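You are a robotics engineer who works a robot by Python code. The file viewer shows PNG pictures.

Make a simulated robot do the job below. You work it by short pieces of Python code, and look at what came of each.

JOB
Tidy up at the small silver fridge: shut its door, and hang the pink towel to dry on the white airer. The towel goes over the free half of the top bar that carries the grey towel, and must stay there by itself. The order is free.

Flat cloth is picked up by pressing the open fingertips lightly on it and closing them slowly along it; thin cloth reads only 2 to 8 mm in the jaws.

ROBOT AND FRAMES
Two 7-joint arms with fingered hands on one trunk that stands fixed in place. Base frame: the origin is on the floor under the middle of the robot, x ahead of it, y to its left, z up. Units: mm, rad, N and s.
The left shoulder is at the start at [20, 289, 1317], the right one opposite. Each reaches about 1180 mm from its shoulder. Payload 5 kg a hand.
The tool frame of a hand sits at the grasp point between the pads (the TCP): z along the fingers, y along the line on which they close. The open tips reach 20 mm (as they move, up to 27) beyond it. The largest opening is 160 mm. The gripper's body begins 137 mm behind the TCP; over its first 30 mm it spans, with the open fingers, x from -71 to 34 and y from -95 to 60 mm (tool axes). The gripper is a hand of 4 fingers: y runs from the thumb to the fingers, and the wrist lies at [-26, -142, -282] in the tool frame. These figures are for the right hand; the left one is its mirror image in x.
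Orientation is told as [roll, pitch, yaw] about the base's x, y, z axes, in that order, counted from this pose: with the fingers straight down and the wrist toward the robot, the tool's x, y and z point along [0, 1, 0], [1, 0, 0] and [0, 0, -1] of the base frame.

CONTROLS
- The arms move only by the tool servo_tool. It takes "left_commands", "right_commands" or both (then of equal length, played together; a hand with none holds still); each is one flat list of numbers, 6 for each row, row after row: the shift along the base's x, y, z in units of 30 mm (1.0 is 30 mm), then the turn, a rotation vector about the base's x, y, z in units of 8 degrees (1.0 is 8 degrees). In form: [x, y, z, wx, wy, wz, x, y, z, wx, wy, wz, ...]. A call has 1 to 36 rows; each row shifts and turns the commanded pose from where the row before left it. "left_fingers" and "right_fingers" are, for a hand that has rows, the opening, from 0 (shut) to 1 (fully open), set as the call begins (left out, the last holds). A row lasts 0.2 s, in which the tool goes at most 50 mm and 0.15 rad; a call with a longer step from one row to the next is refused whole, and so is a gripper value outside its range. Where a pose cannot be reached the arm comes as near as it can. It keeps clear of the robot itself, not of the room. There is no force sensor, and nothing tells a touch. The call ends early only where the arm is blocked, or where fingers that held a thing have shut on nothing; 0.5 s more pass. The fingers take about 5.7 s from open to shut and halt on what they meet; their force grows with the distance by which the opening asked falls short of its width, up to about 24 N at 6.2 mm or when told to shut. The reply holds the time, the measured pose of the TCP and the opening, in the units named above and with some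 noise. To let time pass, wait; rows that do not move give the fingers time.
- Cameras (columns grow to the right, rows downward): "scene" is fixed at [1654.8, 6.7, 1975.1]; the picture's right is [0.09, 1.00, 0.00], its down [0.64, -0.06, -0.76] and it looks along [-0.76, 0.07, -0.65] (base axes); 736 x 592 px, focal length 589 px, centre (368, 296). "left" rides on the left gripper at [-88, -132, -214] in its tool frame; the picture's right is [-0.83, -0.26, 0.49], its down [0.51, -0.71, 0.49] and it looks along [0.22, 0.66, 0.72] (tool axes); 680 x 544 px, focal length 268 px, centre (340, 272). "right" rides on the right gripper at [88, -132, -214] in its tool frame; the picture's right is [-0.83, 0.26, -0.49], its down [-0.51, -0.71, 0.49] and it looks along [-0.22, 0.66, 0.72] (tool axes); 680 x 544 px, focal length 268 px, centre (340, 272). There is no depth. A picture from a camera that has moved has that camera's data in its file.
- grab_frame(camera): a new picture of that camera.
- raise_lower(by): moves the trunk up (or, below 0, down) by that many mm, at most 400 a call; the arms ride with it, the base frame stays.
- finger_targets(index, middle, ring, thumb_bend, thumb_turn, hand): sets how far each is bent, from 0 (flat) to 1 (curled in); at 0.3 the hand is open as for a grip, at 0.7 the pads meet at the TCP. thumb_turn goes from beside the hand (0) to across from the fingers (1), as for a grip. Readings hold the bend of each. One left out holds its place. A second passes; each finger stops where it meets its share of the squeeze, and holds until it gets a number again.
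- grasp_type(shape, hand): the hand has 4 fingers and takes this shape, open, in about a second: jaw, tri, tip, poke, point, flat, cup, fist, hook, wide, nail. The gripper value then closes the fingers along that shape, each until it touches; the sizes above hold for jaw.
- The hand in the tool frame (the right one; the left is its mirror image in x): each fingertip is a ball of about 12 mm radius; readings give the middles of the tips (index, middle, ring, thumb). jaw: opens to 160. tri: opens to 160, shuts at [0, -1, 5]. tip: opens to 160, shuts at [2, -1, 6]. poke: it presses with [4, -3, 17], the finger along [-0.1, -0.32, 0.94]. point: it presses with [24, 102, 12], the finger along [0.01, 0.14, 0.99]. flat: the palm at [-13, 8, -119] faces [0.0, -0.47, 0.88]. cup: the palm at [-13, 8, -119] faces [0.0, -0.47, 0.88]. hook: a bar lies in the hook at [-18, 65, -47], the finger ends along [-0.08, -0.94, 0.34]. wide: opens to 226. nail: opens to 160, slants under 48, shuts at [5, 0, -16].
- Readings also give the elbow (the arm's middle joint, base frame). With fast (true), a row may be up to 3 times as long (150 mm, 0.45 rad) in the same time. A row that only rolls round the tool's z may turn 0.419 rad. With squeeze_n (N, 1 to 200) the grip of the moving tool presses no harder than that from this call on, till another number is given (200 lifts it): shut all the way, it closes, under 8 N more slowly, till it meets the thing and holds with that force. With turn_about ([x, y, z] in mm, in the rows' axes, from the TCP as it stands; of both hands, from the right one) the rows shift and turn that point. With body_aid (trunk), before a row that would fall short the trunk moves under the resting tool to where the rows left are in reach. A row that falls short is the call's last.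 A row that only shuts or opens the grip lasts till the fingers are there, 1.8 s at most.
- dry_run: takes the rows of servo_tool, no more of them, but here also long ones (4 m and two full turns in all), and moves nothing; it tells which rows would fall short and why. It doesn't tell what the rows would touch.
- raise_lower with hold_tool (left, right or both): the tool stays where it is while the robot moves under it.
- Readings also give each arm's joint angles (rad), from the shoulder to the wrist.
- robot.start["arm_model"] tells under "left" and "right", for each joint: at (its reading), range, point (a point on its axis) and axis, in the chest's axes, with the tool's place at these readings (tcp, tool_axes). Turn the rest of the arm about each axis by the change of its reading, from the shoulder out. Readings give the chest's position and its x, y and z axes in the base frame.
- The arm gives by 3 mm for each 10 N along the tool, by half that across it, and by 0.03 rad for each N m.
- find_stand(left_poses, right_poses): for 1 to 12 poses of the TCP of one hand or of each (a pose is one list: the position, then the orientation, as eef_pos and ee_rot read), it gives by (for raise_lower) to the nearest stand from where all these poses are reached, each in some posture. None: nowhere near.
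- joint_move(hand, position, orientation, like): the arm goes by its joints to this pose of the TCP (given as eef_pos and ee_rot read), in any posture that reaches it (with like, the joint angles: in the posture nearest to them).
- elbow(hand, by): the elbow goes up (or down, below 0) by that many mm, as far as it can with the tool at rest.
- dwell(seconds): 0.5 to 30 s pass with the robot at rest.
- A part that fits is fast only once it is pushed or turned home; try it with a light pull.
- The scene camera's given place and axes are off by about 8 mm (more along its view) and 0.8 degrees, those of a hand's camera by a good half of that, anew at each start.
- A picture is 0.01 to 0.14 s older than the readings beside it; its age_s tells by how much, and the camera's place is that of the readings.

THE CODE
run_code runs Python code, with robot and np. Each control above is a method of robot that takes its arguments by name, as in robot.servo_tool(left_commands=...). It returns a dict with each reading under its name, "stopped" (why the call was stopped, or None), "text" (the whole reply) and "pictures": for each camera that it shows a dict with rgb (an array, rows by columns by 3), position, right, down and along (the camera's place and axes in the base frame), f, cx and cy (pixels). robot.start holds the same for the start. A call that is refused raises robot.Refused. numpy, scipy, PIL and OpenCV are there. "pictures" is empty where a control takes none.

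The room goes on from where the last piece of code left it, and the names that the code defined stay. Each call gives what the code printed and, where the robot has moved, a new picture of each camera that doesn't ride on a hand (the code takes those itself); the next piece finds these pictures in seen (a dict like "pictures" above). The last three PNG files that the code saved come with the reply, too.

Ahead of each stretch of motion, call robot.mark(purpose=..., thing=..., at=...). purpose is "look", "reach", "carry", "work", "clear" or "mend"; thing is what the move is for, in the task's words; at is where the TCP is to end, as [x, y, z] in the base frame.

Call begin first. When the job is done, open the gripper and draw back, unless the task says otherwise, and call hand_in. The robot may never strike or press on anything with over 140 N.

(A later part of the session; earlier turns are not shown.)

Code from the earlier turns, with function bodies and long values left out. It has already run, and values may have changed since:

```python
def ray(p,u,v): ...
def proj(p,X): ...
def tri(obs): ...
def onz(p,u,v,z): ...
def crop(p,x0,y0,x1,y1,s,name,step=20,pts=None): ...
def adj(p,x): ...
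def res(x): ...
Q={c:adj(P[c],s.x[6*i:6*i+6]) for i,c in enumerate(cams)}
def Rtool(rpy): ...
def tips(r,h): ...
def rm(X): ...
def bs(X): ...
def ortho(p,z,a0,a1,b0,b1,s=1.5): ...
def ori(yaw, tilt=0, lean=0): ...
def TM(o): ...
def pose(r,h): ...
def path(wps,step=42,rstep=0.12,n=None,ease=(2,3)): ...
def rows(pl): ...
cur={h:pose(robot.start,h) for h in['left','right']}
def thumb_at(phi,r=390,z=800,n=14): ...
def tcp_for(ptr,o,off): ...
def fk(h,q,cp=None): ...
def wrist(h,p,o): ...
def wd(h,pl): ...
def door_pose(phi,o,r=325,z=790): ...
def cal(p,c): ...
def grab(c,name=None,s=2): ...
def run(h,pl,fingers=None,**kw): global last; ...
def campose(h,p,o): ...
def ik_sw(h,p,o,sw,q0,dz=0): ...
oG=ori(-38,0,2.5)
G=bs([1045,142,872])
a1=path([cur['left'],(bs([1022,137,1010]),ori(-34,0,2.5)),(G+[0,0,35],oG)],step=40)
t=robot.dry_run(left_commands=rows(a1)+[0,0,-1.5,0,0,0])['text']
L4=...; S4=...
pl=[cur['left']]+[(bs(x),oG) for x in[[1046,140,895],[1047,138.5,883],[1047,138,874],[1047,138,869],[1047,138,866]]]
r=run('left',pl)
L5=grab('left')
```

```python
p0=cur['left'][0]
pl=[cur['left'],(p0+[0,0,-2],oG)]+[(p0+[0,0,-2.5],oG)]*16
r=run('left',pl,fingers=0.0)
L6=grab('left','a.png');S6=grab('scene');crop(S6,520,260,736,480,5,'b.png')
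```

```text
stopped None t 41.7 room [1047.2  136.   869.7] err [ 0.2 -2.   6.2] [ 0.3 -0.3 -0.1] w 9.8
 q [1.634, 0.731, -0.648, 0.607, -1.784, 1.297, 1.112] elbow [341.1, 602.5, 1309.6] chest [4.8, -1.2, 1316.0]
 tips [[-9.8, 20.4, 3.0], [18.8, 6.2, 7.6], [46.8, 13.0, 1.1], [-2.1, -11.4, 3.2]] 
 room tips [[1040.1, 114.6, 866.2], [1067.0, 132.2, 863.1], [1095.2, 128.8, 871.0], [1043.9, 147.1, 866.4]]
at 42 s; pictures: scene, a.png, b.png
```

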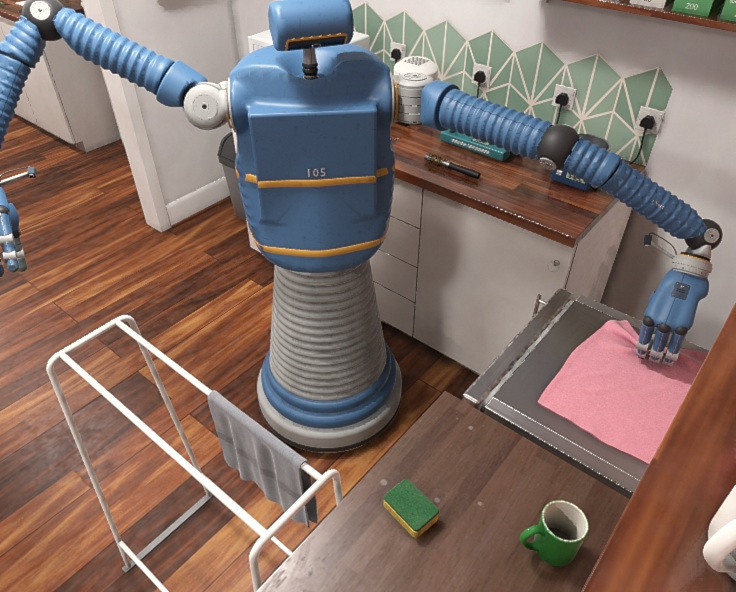

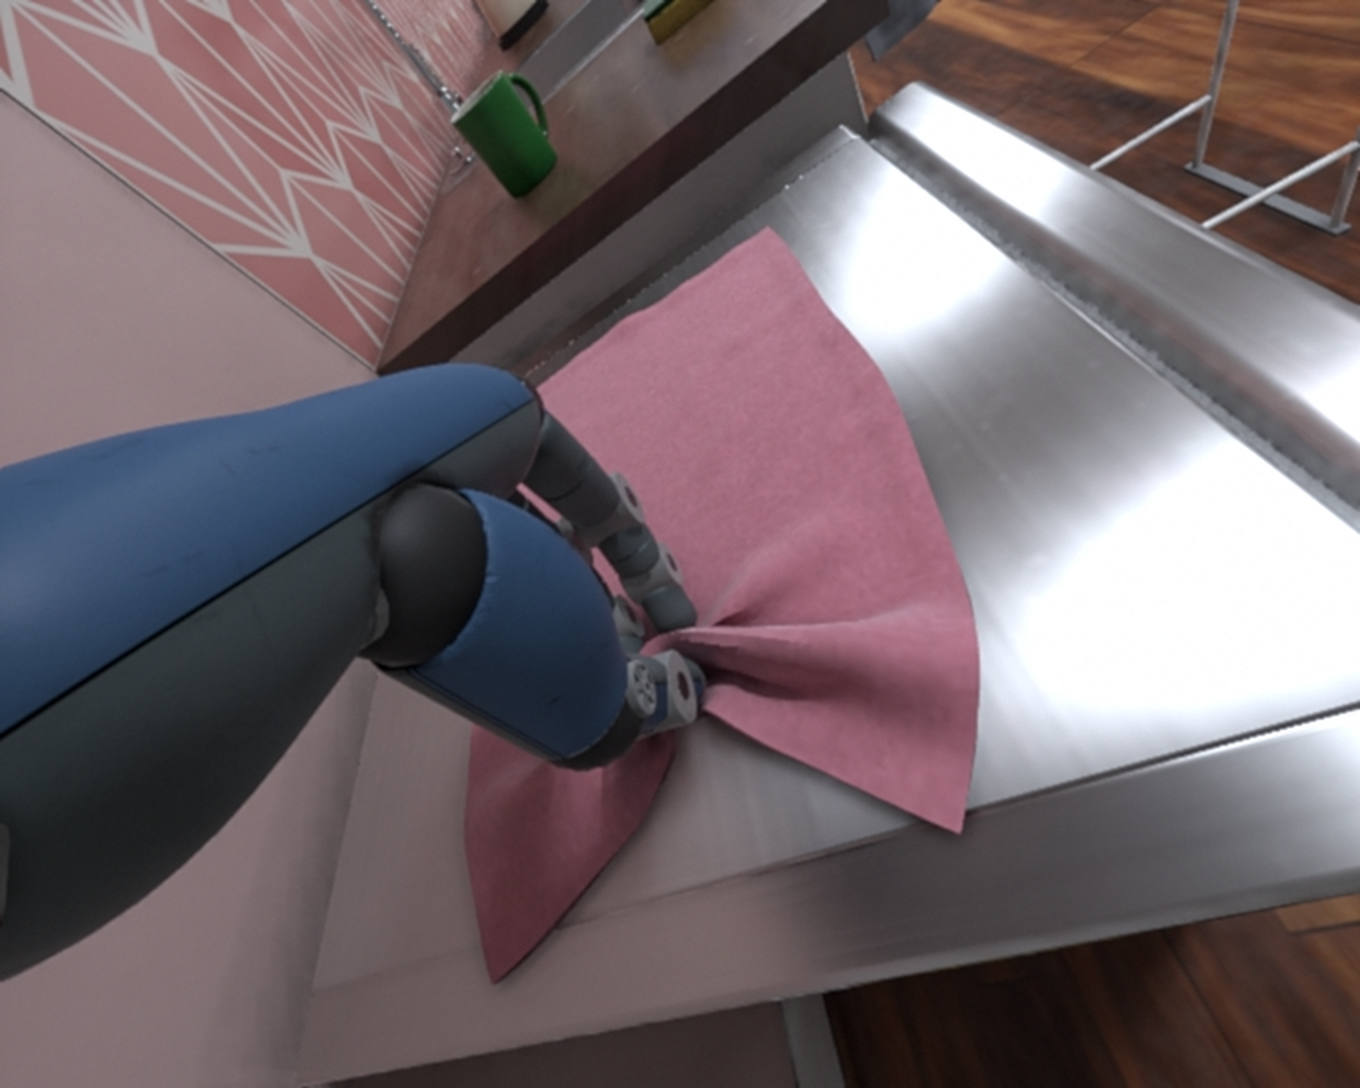

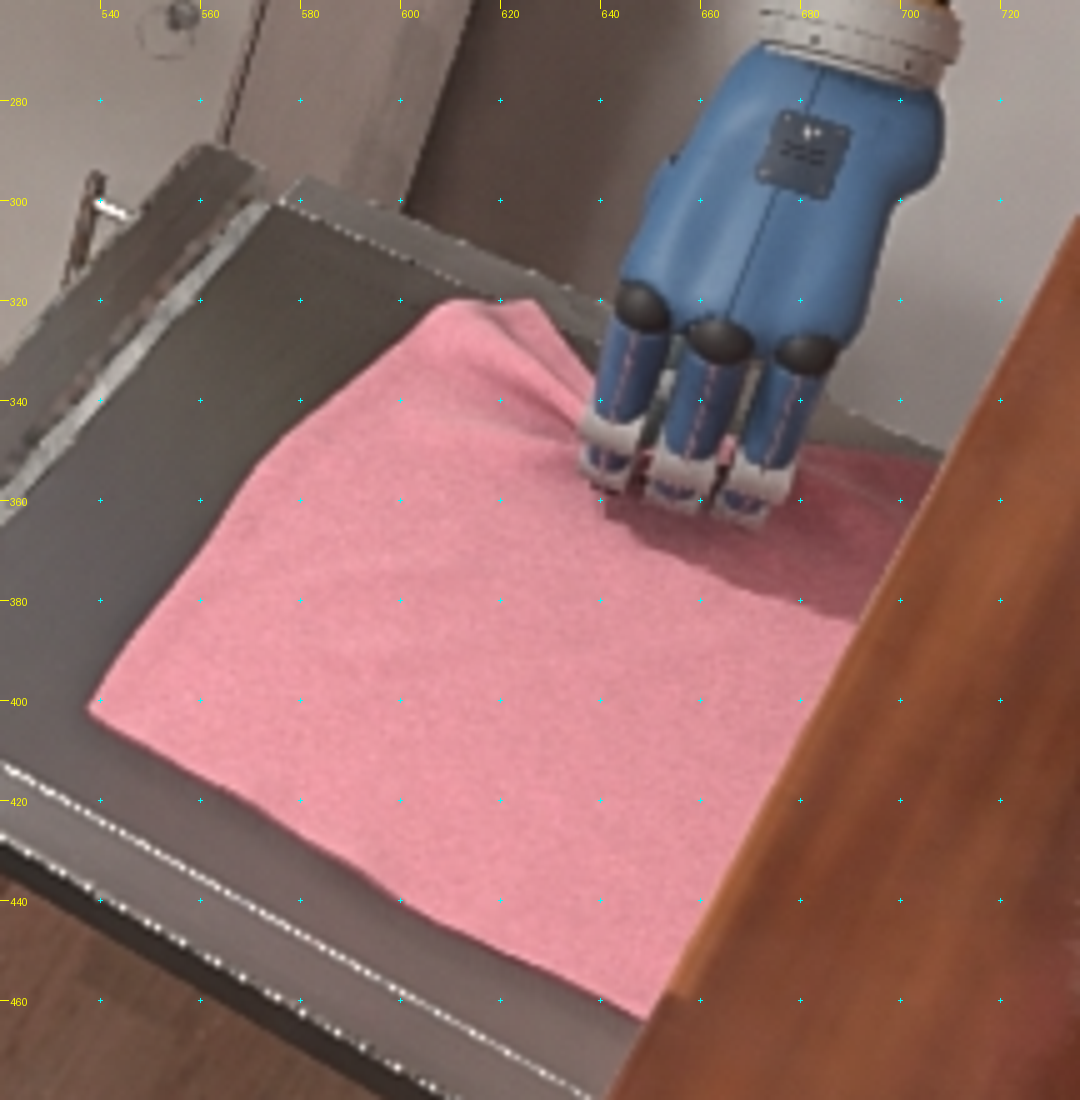

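```python
lift=path([cur['left'],(bs([1040,120,960]),oG),(bs([1005,20,1150]),ori(-38,4,1)),(bs([930,-100,1285]),ori(-38,12,0))],step=36,ease=(4,3))
t=robot.dry_run(left_commands=rows(lift))['text'];print(len(lift),t)
if t.startswith('every'):
    robot.mark(purpose='carry',thing='pink towel',at=lift[-1][0].tolist())
    r=run('left',lift)
    L7=grab('left','a.png');S7=grab('scene');R7=grab('right','c.png');crop(S7,480,160,736,440,4,'b.png')
```

```text
19 every row is in reach
left fingertips at the last pose, as now bent (base frame): [[738.0, 564.0, 1288.0], [745.0, 596.0, 1281.0], [766.0, 616.0, 1289.0], [718.0, 589.0, 1283.0]]
stopped None t 48.9 room [ 927.4 -100.  1286.4] err [-2.6  0.   1.4] [0.1 0.1 0.1] w 8.7
 q [2.417, 0.23, -0.843, 1.218, -1.857, 1.388, 1.346] elbow [322.9, 415.3, 1624.6] chest [8.0, -1.6, 1315.3]
 tips [[-11.7, 21.1, 2.4], [18.7, 6.6, 7.4], [48.5, 11.8, 1.5], [-2.9, -8.0, 1.9]] 
 room tips [[918.5, -122.4, 1288.4], [947.0, -105.6, 1280.5], [977.0, -105.7, 1287.4], [923.6, -93.0, 1282.9]]
at 50 s; pictures: scene, a.png, c.png, b.png
```

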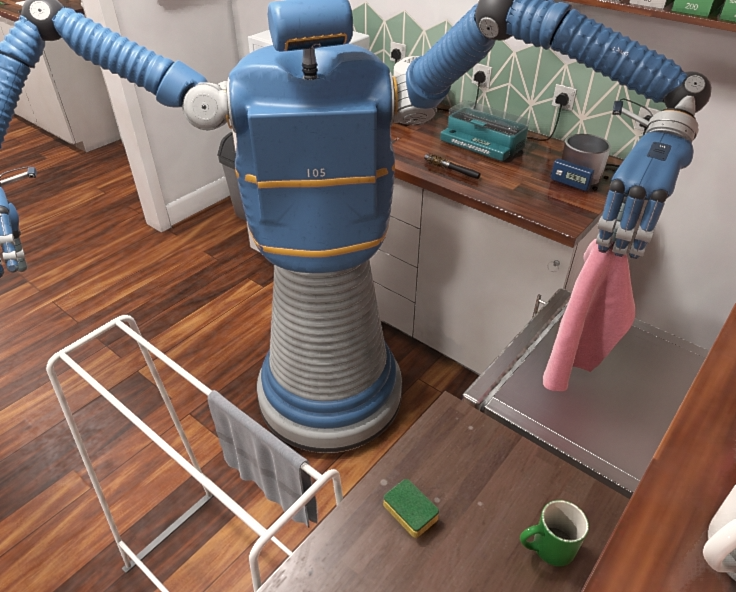

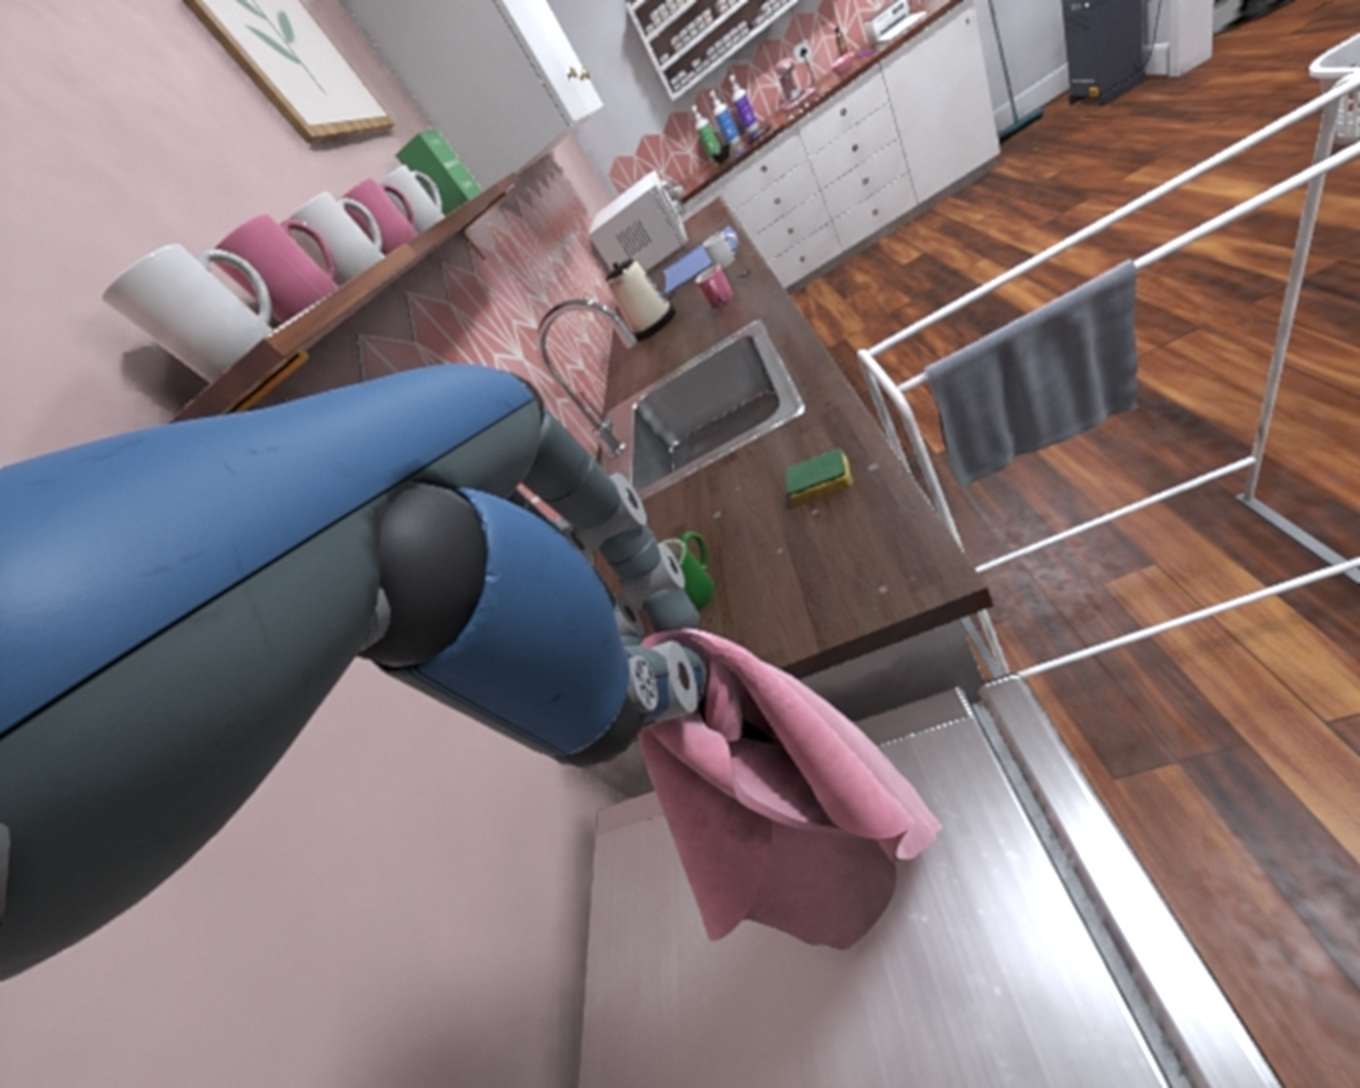

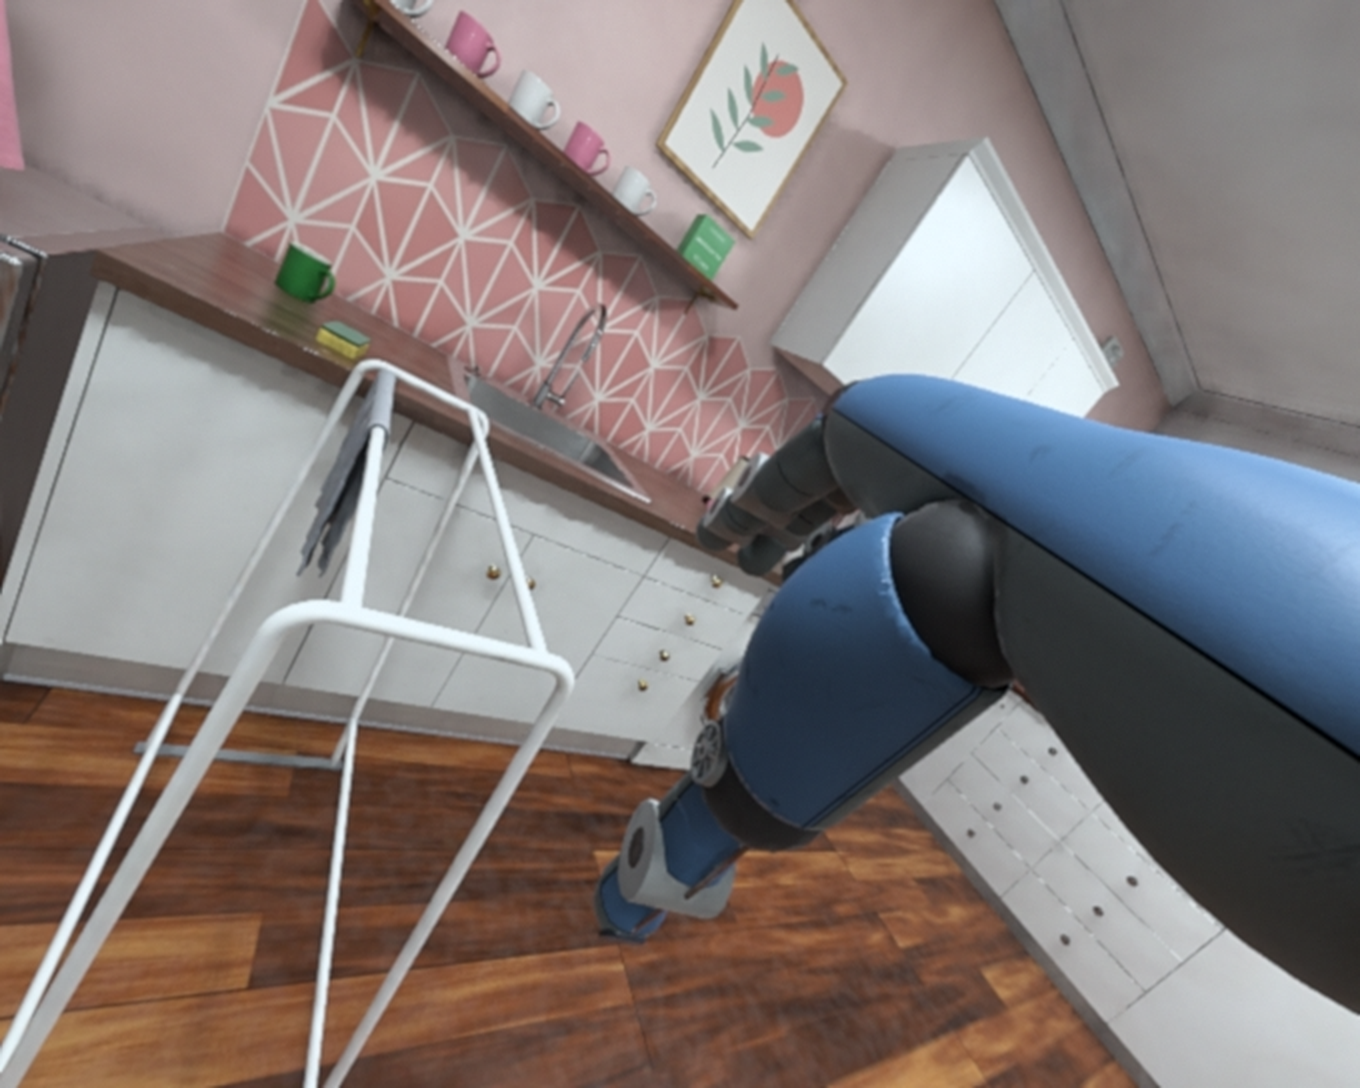

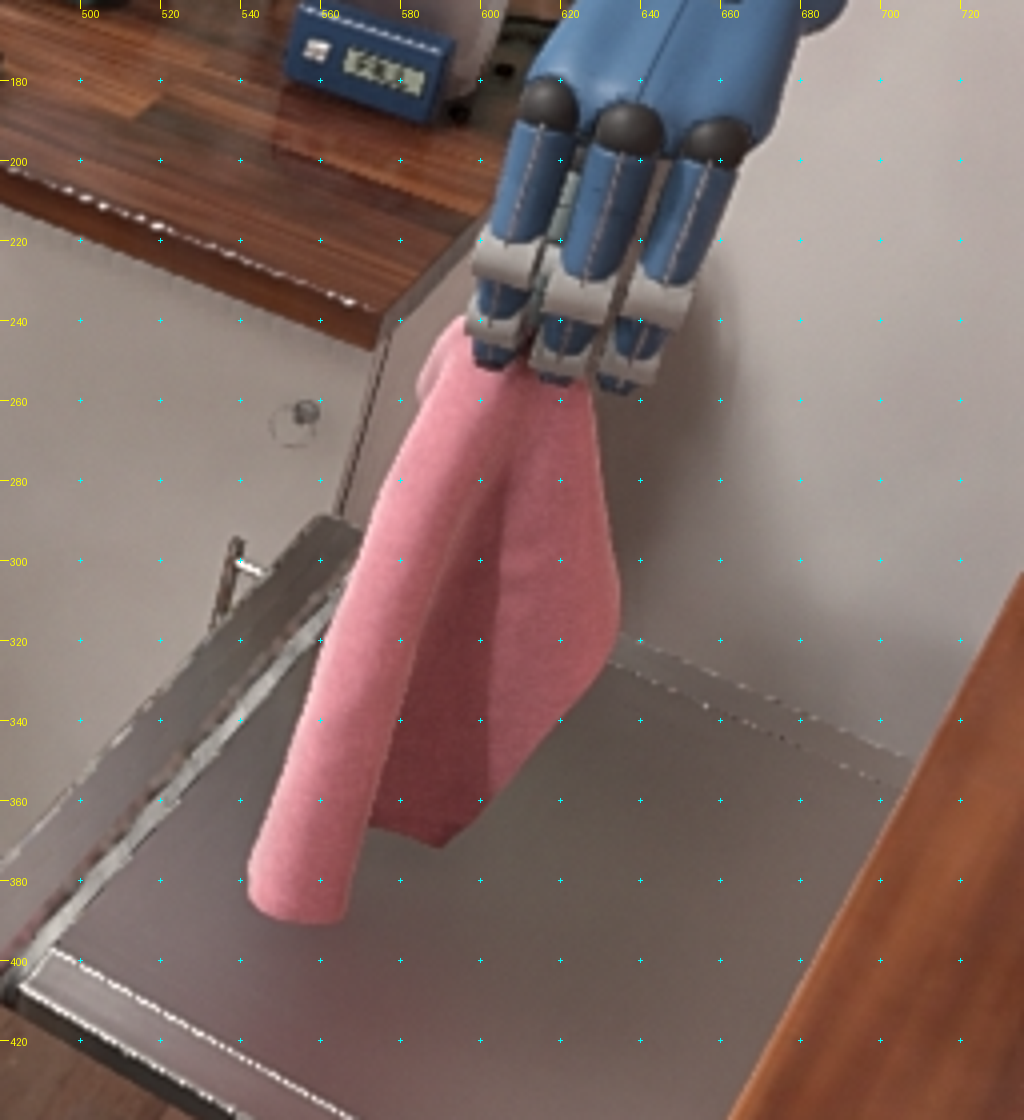

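```python
import time,os; print(os.cpu_count())
L7=grab('left');S7=grab('scene');R7=grab('right')
for n,o in dict(c1=[(S7,590,371.5),(L7,422.5,474)],c2=[(S7,634,315),(L7,357.5,469)],c3=[(S7,542,380),(L7,470,414)],c4=[(S7,560,390),(R7,11.5,84)]).items():
    X,e=tri(o);print(n,rm(X),e)
crop(L7,290,290,500,500,5,'a.png');crop(S7,480,200,700,420,5,'b.png');crop(R7,0,0,100,140,7,'c.png')
try:
    import numba;print('numba')
except Exception as e:print(e)
```

```text
2
c1 [976.4 -56.8 903. ] [array([6.2, 0.4]), array([ 6.7, -4.7])]
c2 [1010.2  -32.9 1094.9] [array([ 2.6, -0.3]), array([ 3.5, -2.3])]
c3 [ 879.3 -134.7  870.6] [array([0.7, 0.2]), array([ 0.8, -0.5])]
c4 [ 939.1 -190.7  919.1] [array([-1. ,  2.6]), array([-1.9, -2.5])]
No module named 'numba'
at 54 s; pictures: a.png, b.png, c.png
```

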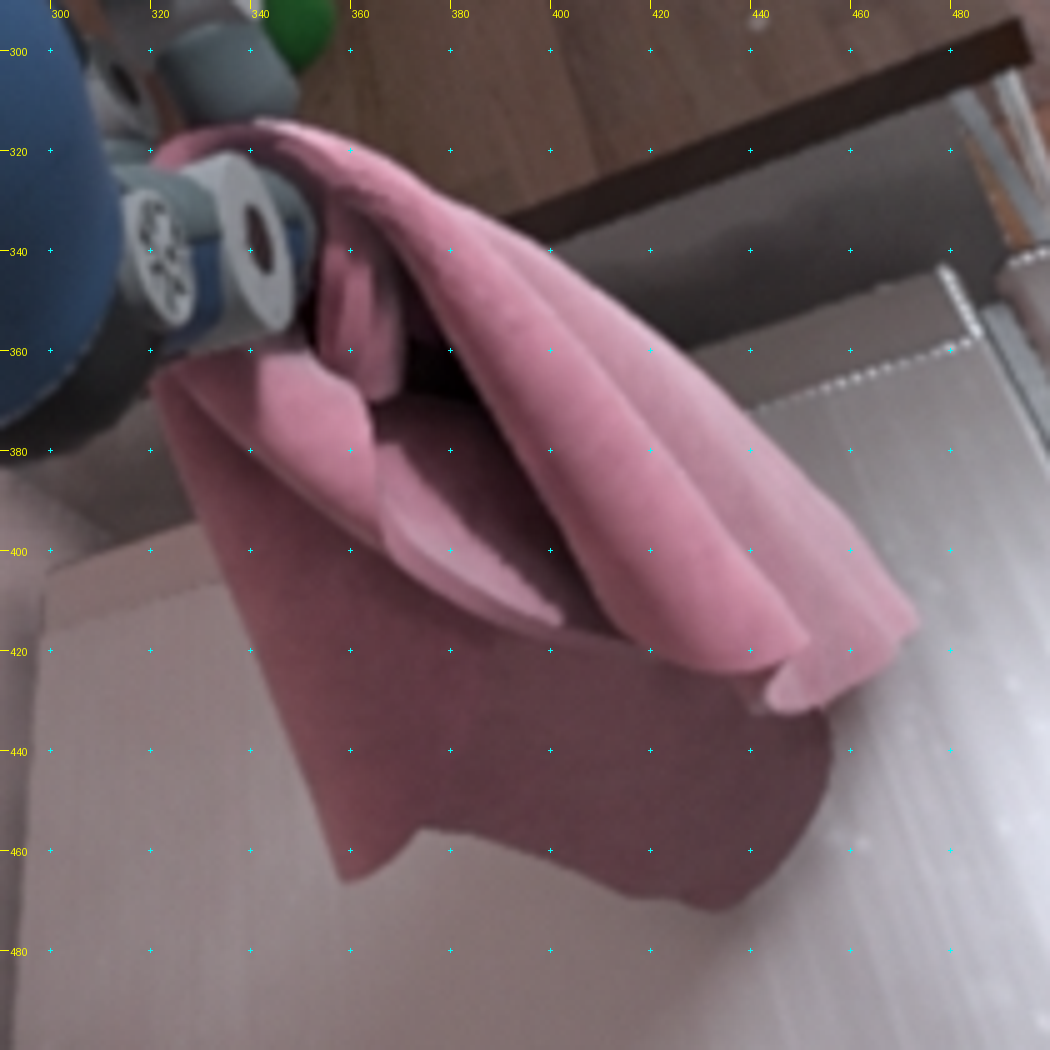

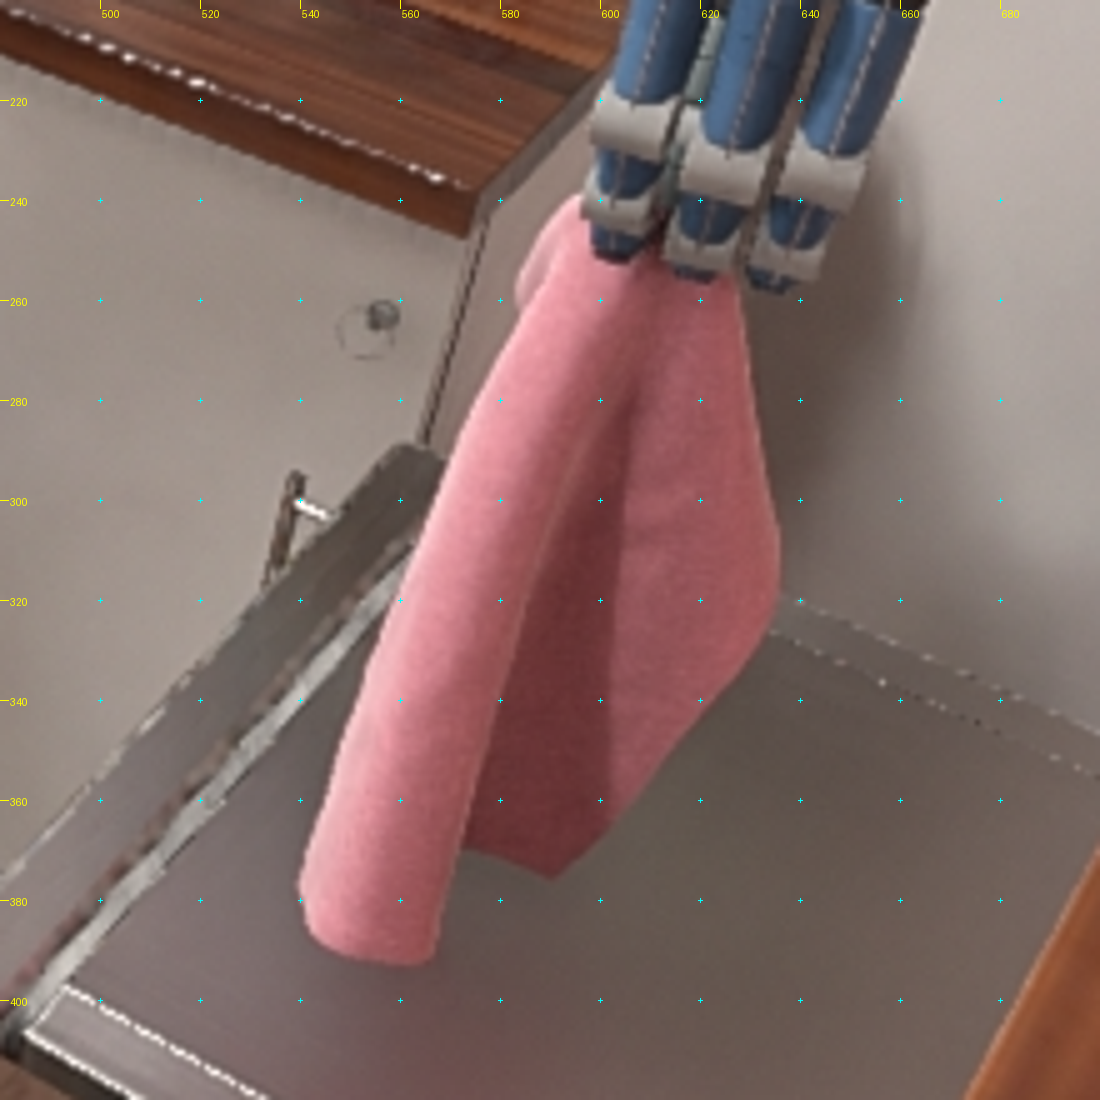

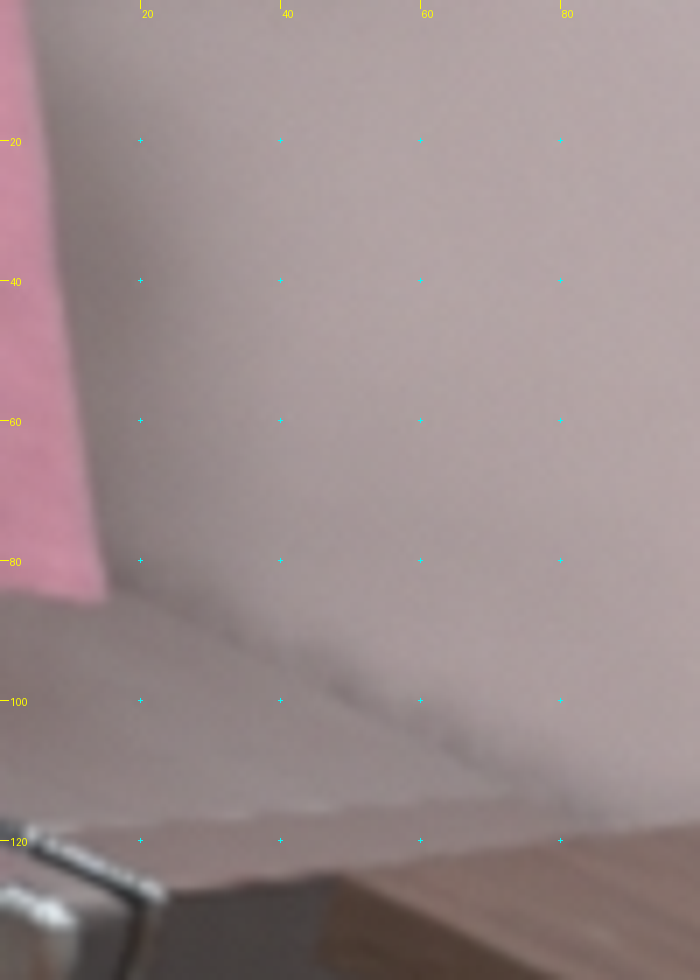

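```python
def carry(yaw,tilt,lean,step=40,ease=(3,6),a=170):
    return path([cur['left'],(bs([580,-480,1380]),ori(-38+(yaw+38)*.5,12+(tilt-12)*.75,lean*.5)),(bs([a,-785,1385]),ori(yaw,tilt,lean))],step=step,ease=ease)
for yaw,tilt,lean in[(-60,25,0),(-70,25,0),(-70,20,10),(-80,25,10),(-80,20,15),(-90,25,15),(-75,30,5)]:
    a3=carry(yaw,tilt,lean,step=50,ease=(0,0))
    a4=path([a3[-1],(bs([170,-770,1140]),ori(yaw,tilt*.8,lean*.6)),(bs([170,-600,1080]),ori(yaw,tilt*.6,lean*.3)),(bs([170,-555,950]),ori(yaw,10,0)),(bs([170,-595,850]),ori(yaw,10))],step=60,ease=(0,0))
    al=a3+a4[1:]
    print(yaw,tilt,lean,len(a3),len(al),wd('left',al).max(),robot.dry_run(left_commands=rows(al))['text'].split('\n')[0])
```

```text
-60 25 0 22 34 789.0 every row is in reach
-70 25 0 22 34 810.0 every row is in reach
-70 20 10 22 34 809.0 left hand would fall short: row 21, 22, 23, 24, 25 (row 21: joint 2, 5 at its end (1 is at the shoulder); short by 22.0 mm and 0.017 rad; another posture of the arm reaches the last pose; with body_aid the robot looks for a place from which the rows are in reach)
-80 25 10 22 34 806.0 every row is in reach
-80 20 15 22 34 812.0 every row is in reach
-90 25 15 22 34 815.0 every row is in reach
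-75 30 5 22 34 789.0 every row is in reach
at 58 s; pictures: scene
```

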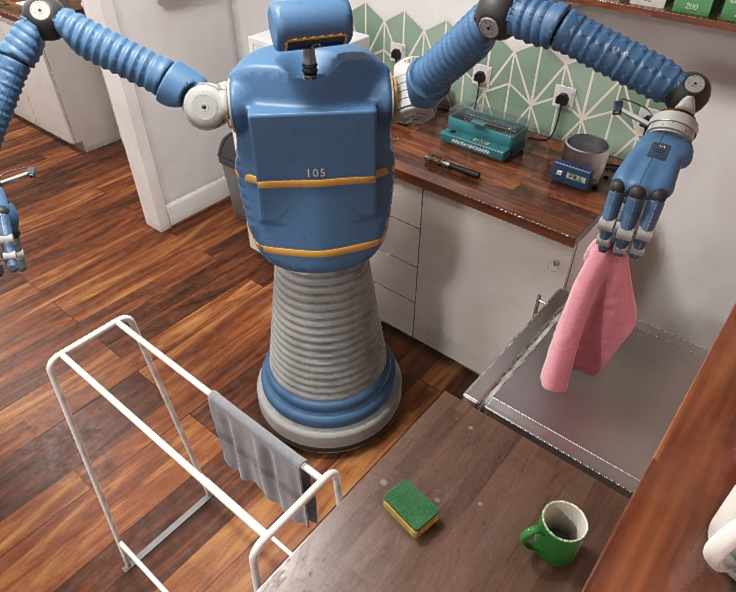

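```python
a3=carry(-78,25,8,step=40,ease=(4,7))
t=robot.dry_run(left_commands=rows(a3))['text'];print(len(a3),t)
if t.startswith('every'):
    robot.mark(purpose='carry',thing='pink towel',at=a3[-1][0].tolist())
    r=run('left',a3)
    time.sleep(1.5)
    L8=grab('left','a.png');S8=grab('scene');R8=grab('right','c.png');crop(S8,0,130,280,440,4,'b.png')
```

```text
33 every row is in reach
left fingertips at the last pose, as now bent (base frame): [[668.0, -459.0, 1392.0], [695.0, -440.0, 1386.0], [723.0, -435.0, 1397.0], [670.0, -431.0, 1381.0]]
stopped None t 67.1 room [ 166.2 -785.7 1387. ] err [-3.8 -0.7  2. ] [-0.2  0.2  0.4] w 8.4
 q [2.436, -0.384, 0.696, 0.941, -2.499, 0.539, 2.021] elbow [304.6, 98.4, 1609.1] chest [6.6, -8.5, 1315.9]
 tips [[-10.4, 21.7, 3.6], [18.9, 6.9, 8.6], [48.5, 11.8, 1.5], [-4.6, -5.9, 0.6]] 
 room tips [[146.3, -798.8, 1391.7], [178.3, -803.7, 1384.5], [202.4, -818.8, 1396.6], [165.1, -779.2, 1383.4]]
at 69 s; pictures: scene, a.png, c.png, b.png
```

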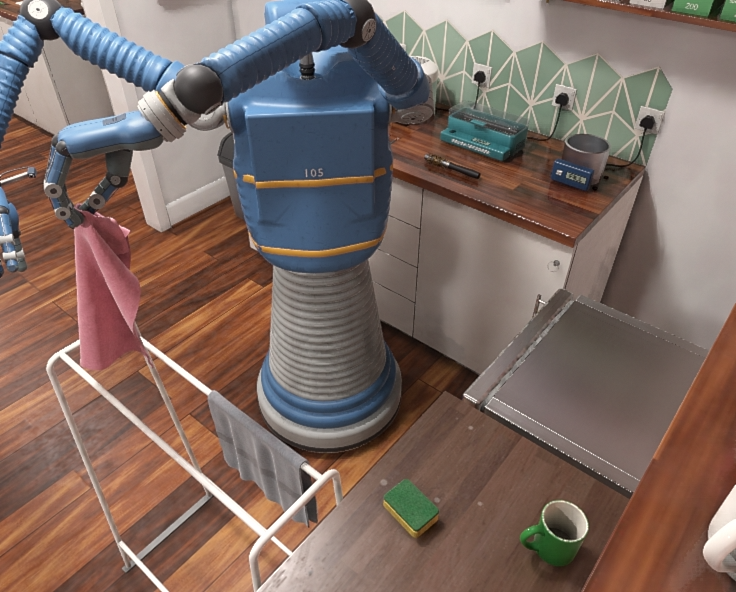

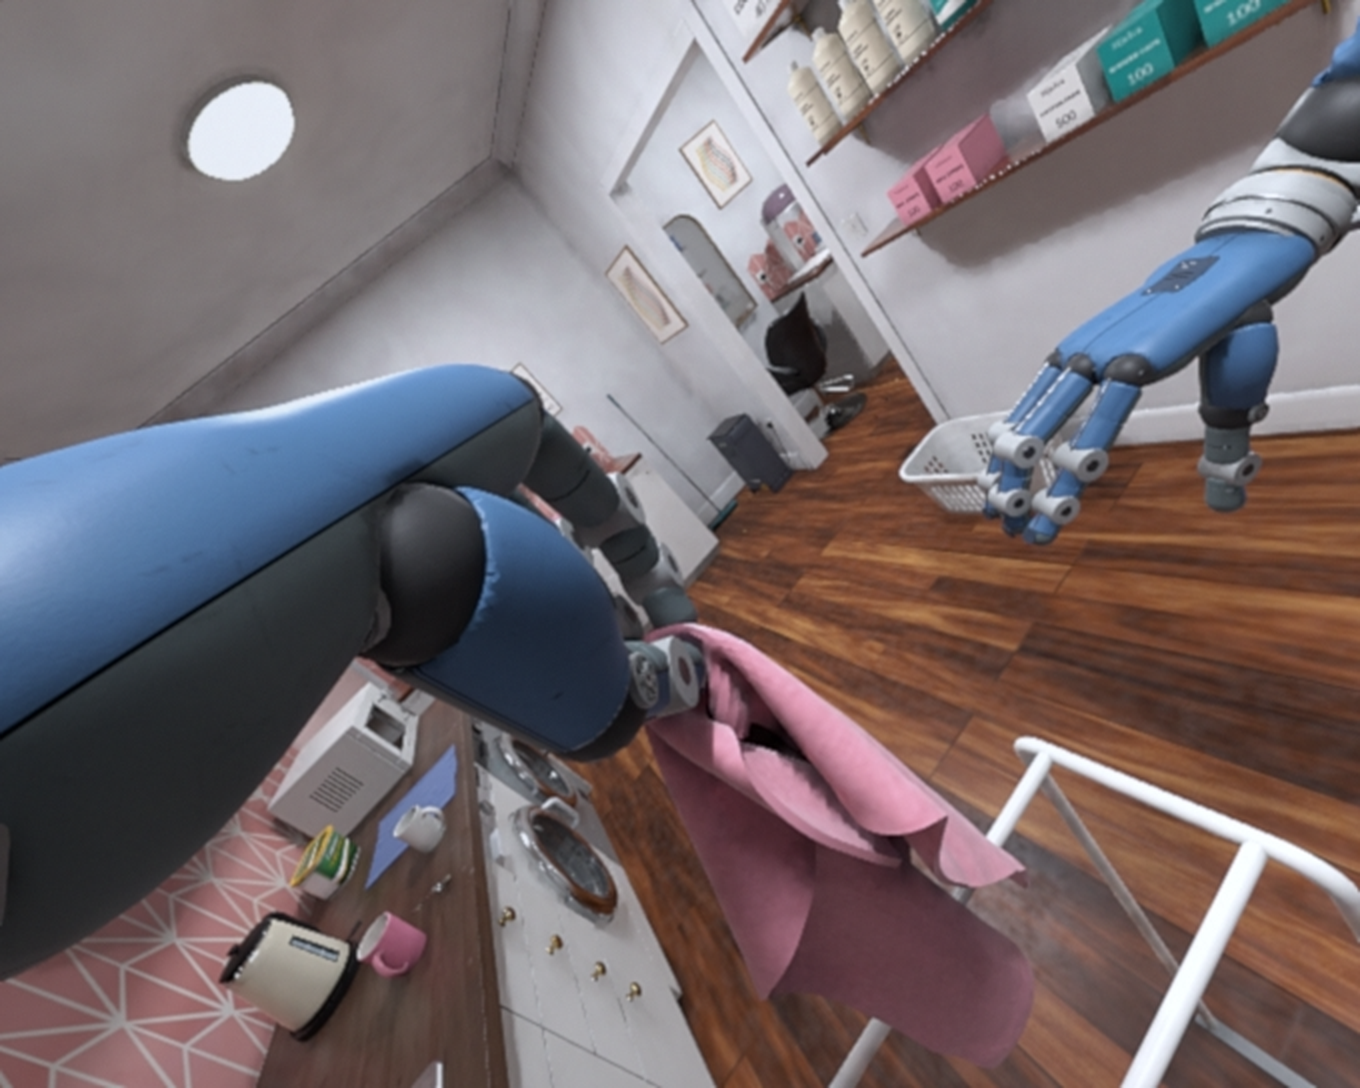

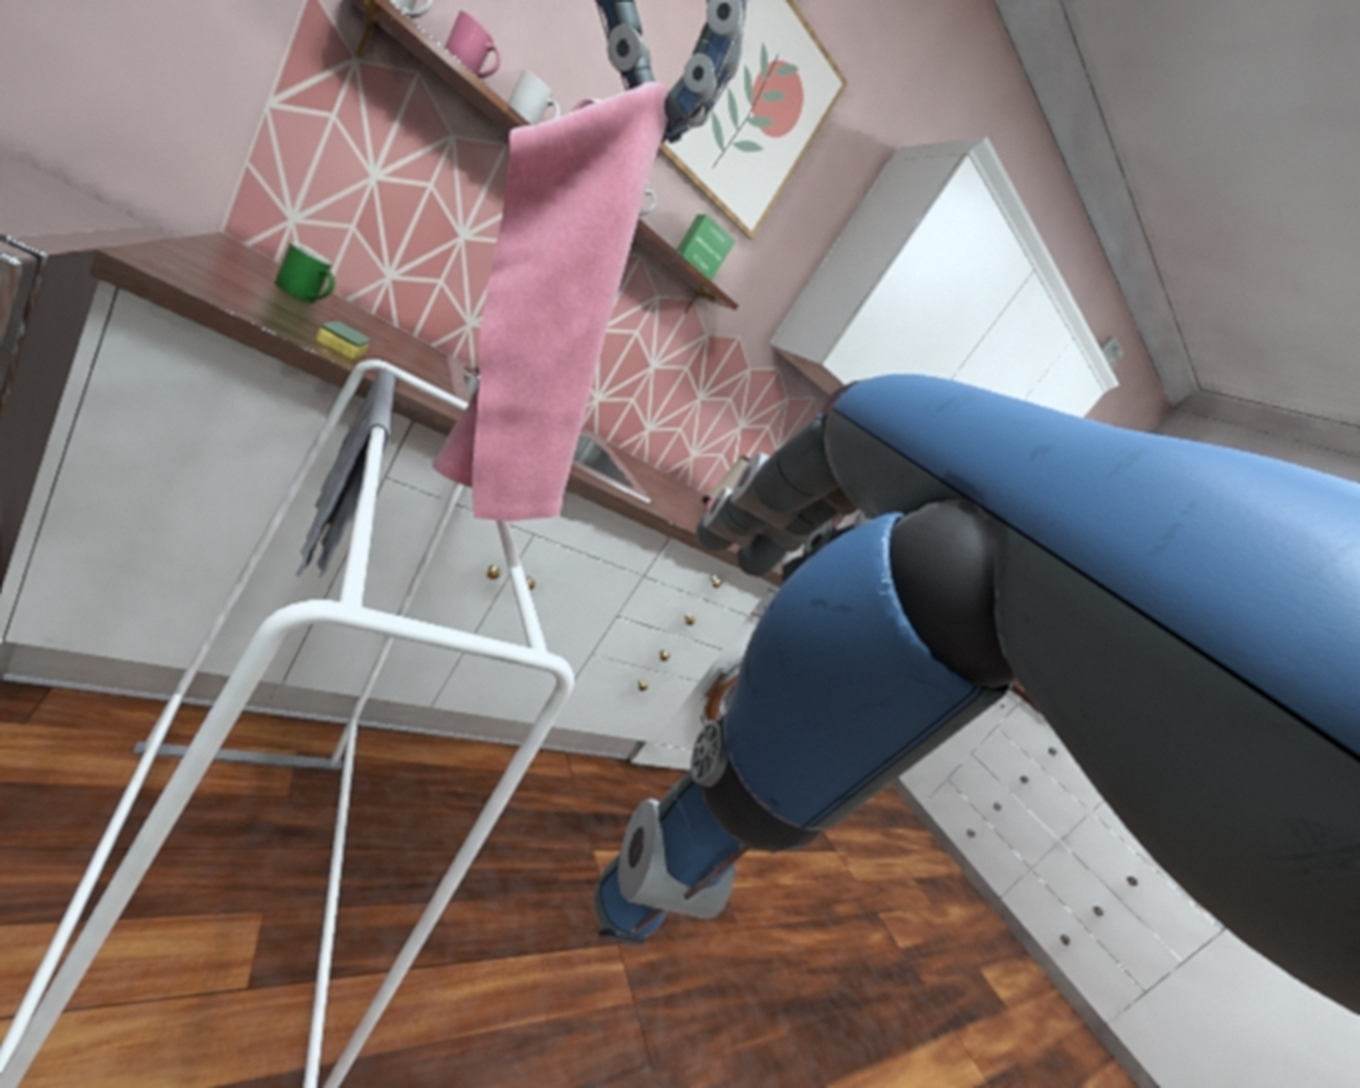

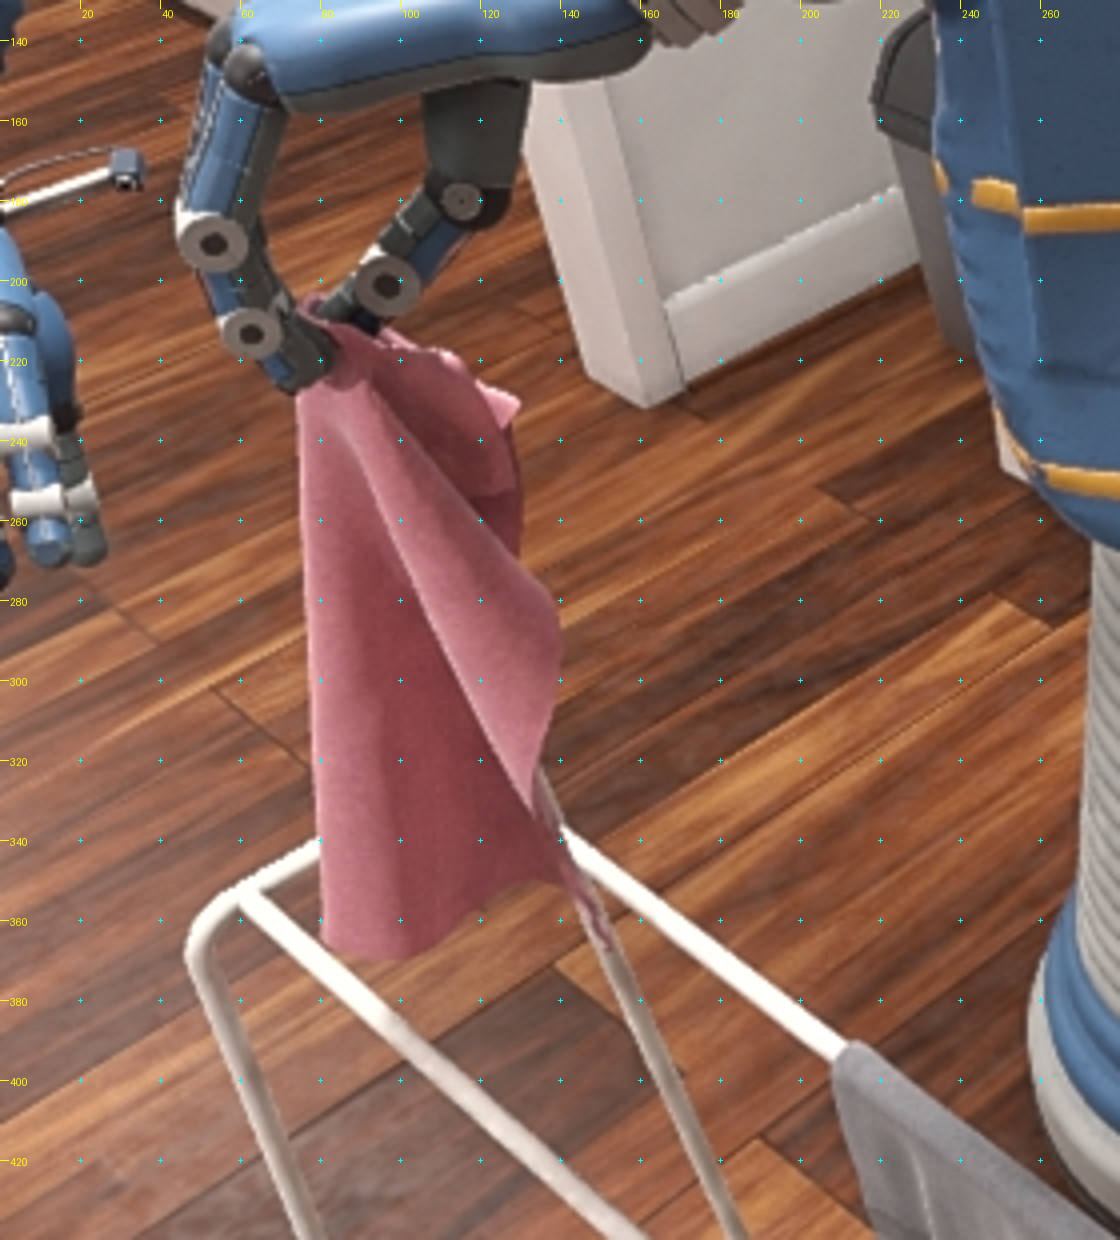

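```python
def ona(p,u,v,a):
    o,d=ray(p,u,v);o=rm(o);d=rm(d);return o+d*(a-o[0])/d[0]
for n,o in dict(tube=[(S8,80,364),(R8,279,258)],cornA=[(L8,513.5,442),(R8,237.5,258.5)],cornB=[(S8,152,367),(L8,500,533)],bul=[(S8,141,351),(R8,217,233)],flap=[(S8,130,231),(R8,255,65),(L8,474,407)],flapB=[(S8,132,332),(L8,383,500)]).items():
    X,e=tri(o);print(n,rm(X),e)
a4=path([cur['left'],(bs([168,-764,1345]),ori(-78,24,7.5)),(bs([166,-750,1265]),ori(-76,22,6)),(bs([165,-690,1150]),ori(-70,18,4))],step=24,ease=(3,3))
print(len(a4),robot.dry_run(left_commands=rows(a4))['text'])
```

```text
tube [ 112.  -885.8 1023. ] [array([ 0.4, -0.2]), array([0.4, 0.2])]
cornA [ 100.3 -807.3  993.6] [array([0., 0.]), array([0., 0.])]
cornB [ 212.4 -773.4  988.7] [array([2.3, 0. ]), array([-1.8, -4.9])]
bul [ 160.4 -767.3 1003.4] [array([ 0.7, -0.5]), array([0.9, 0.6])]
flap [ 137.9 -697.4 1288.1] [array([ 0.6, -0. ]), array([-0.9,  0.2]), array([-2.1, -2.8])]
flapB [ 274.2 -813.3 1165.2] [array([2.9, 0.4]), array([-1. , -5.7])]
15 every row is in reach
left fingertips at the last pose, as now bent (base frame): [[601.0, -398.0, 1155.0], [626.0, -374.0, 1148.0], [652.0, -366.0, 1158.0], [597.0, -369.0, 1149.0]]
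at 71 s; pictures: scene
```

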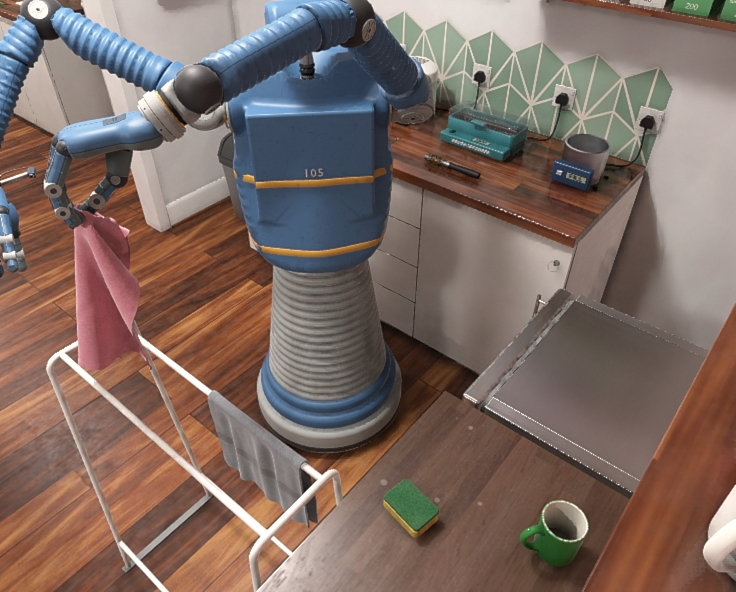

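```python
a4=path([cur['left'],(bs([169,-767,1352]),ori(-78,24.5,8)),(bs([168,-755,1320]),ori(-78,24,7.5)),(bs([166,-738,1260]),ori(-77,22,6)),(bs([165,-685,1150]),ori(-72,18,4))],step=22,ease=(3,3))
t=robot.dry_run(left_commands=rows(a4))['text'];print(len(a4),t)
if t.startswith('every'):
    robot.mark(purpose='carry',thing='pink towel',at=a4[-1][0].tolist())
    r=run('left',a4)
    L9=grab('left','a.png');S9=grab('scene');R9=grab('right');crop(R9,60,40,400,400,3,'c.png');crop(S9,30,220,300,500,4,'b.png')
```

```text
16 every row is in reach
left fingertips at the last pose, as now bent (base frame): [[597.0, -395.0, 1155.0], [622.0, -371.0, 1148.0], [649.0, -365.0, 1158.0], [594.0, -366.0, 1149.0]]
stopped None t 77.0 room [ 162.4 -686.6 1152.1] err [-2.6 -1.6  2.1] [ 0.1 -0.1 -0.2] w 8.3
 q [2.299, -0.218, 0.853, 1.504, -2.424, 0.061, 1.705] elbow [358.3, 168.4, 1587.5] chest [6.0, -7.2, 1318.1]
 tips [[-11.2, 22.9, 3.5], [19.2, 6.7, 6.7], [48.5, 11.8, 1.5], [-4.9, -6.9, 2.2]] 
 room tips [[142.1, -702.2, 1155.1], [176.2, -702.7, 1149.1], [200.6, -718.2, 1157.6], [160.8, -679.3, 1147.6]]
at 78 s; pictures: scene, a.png, c.png, b.png
```

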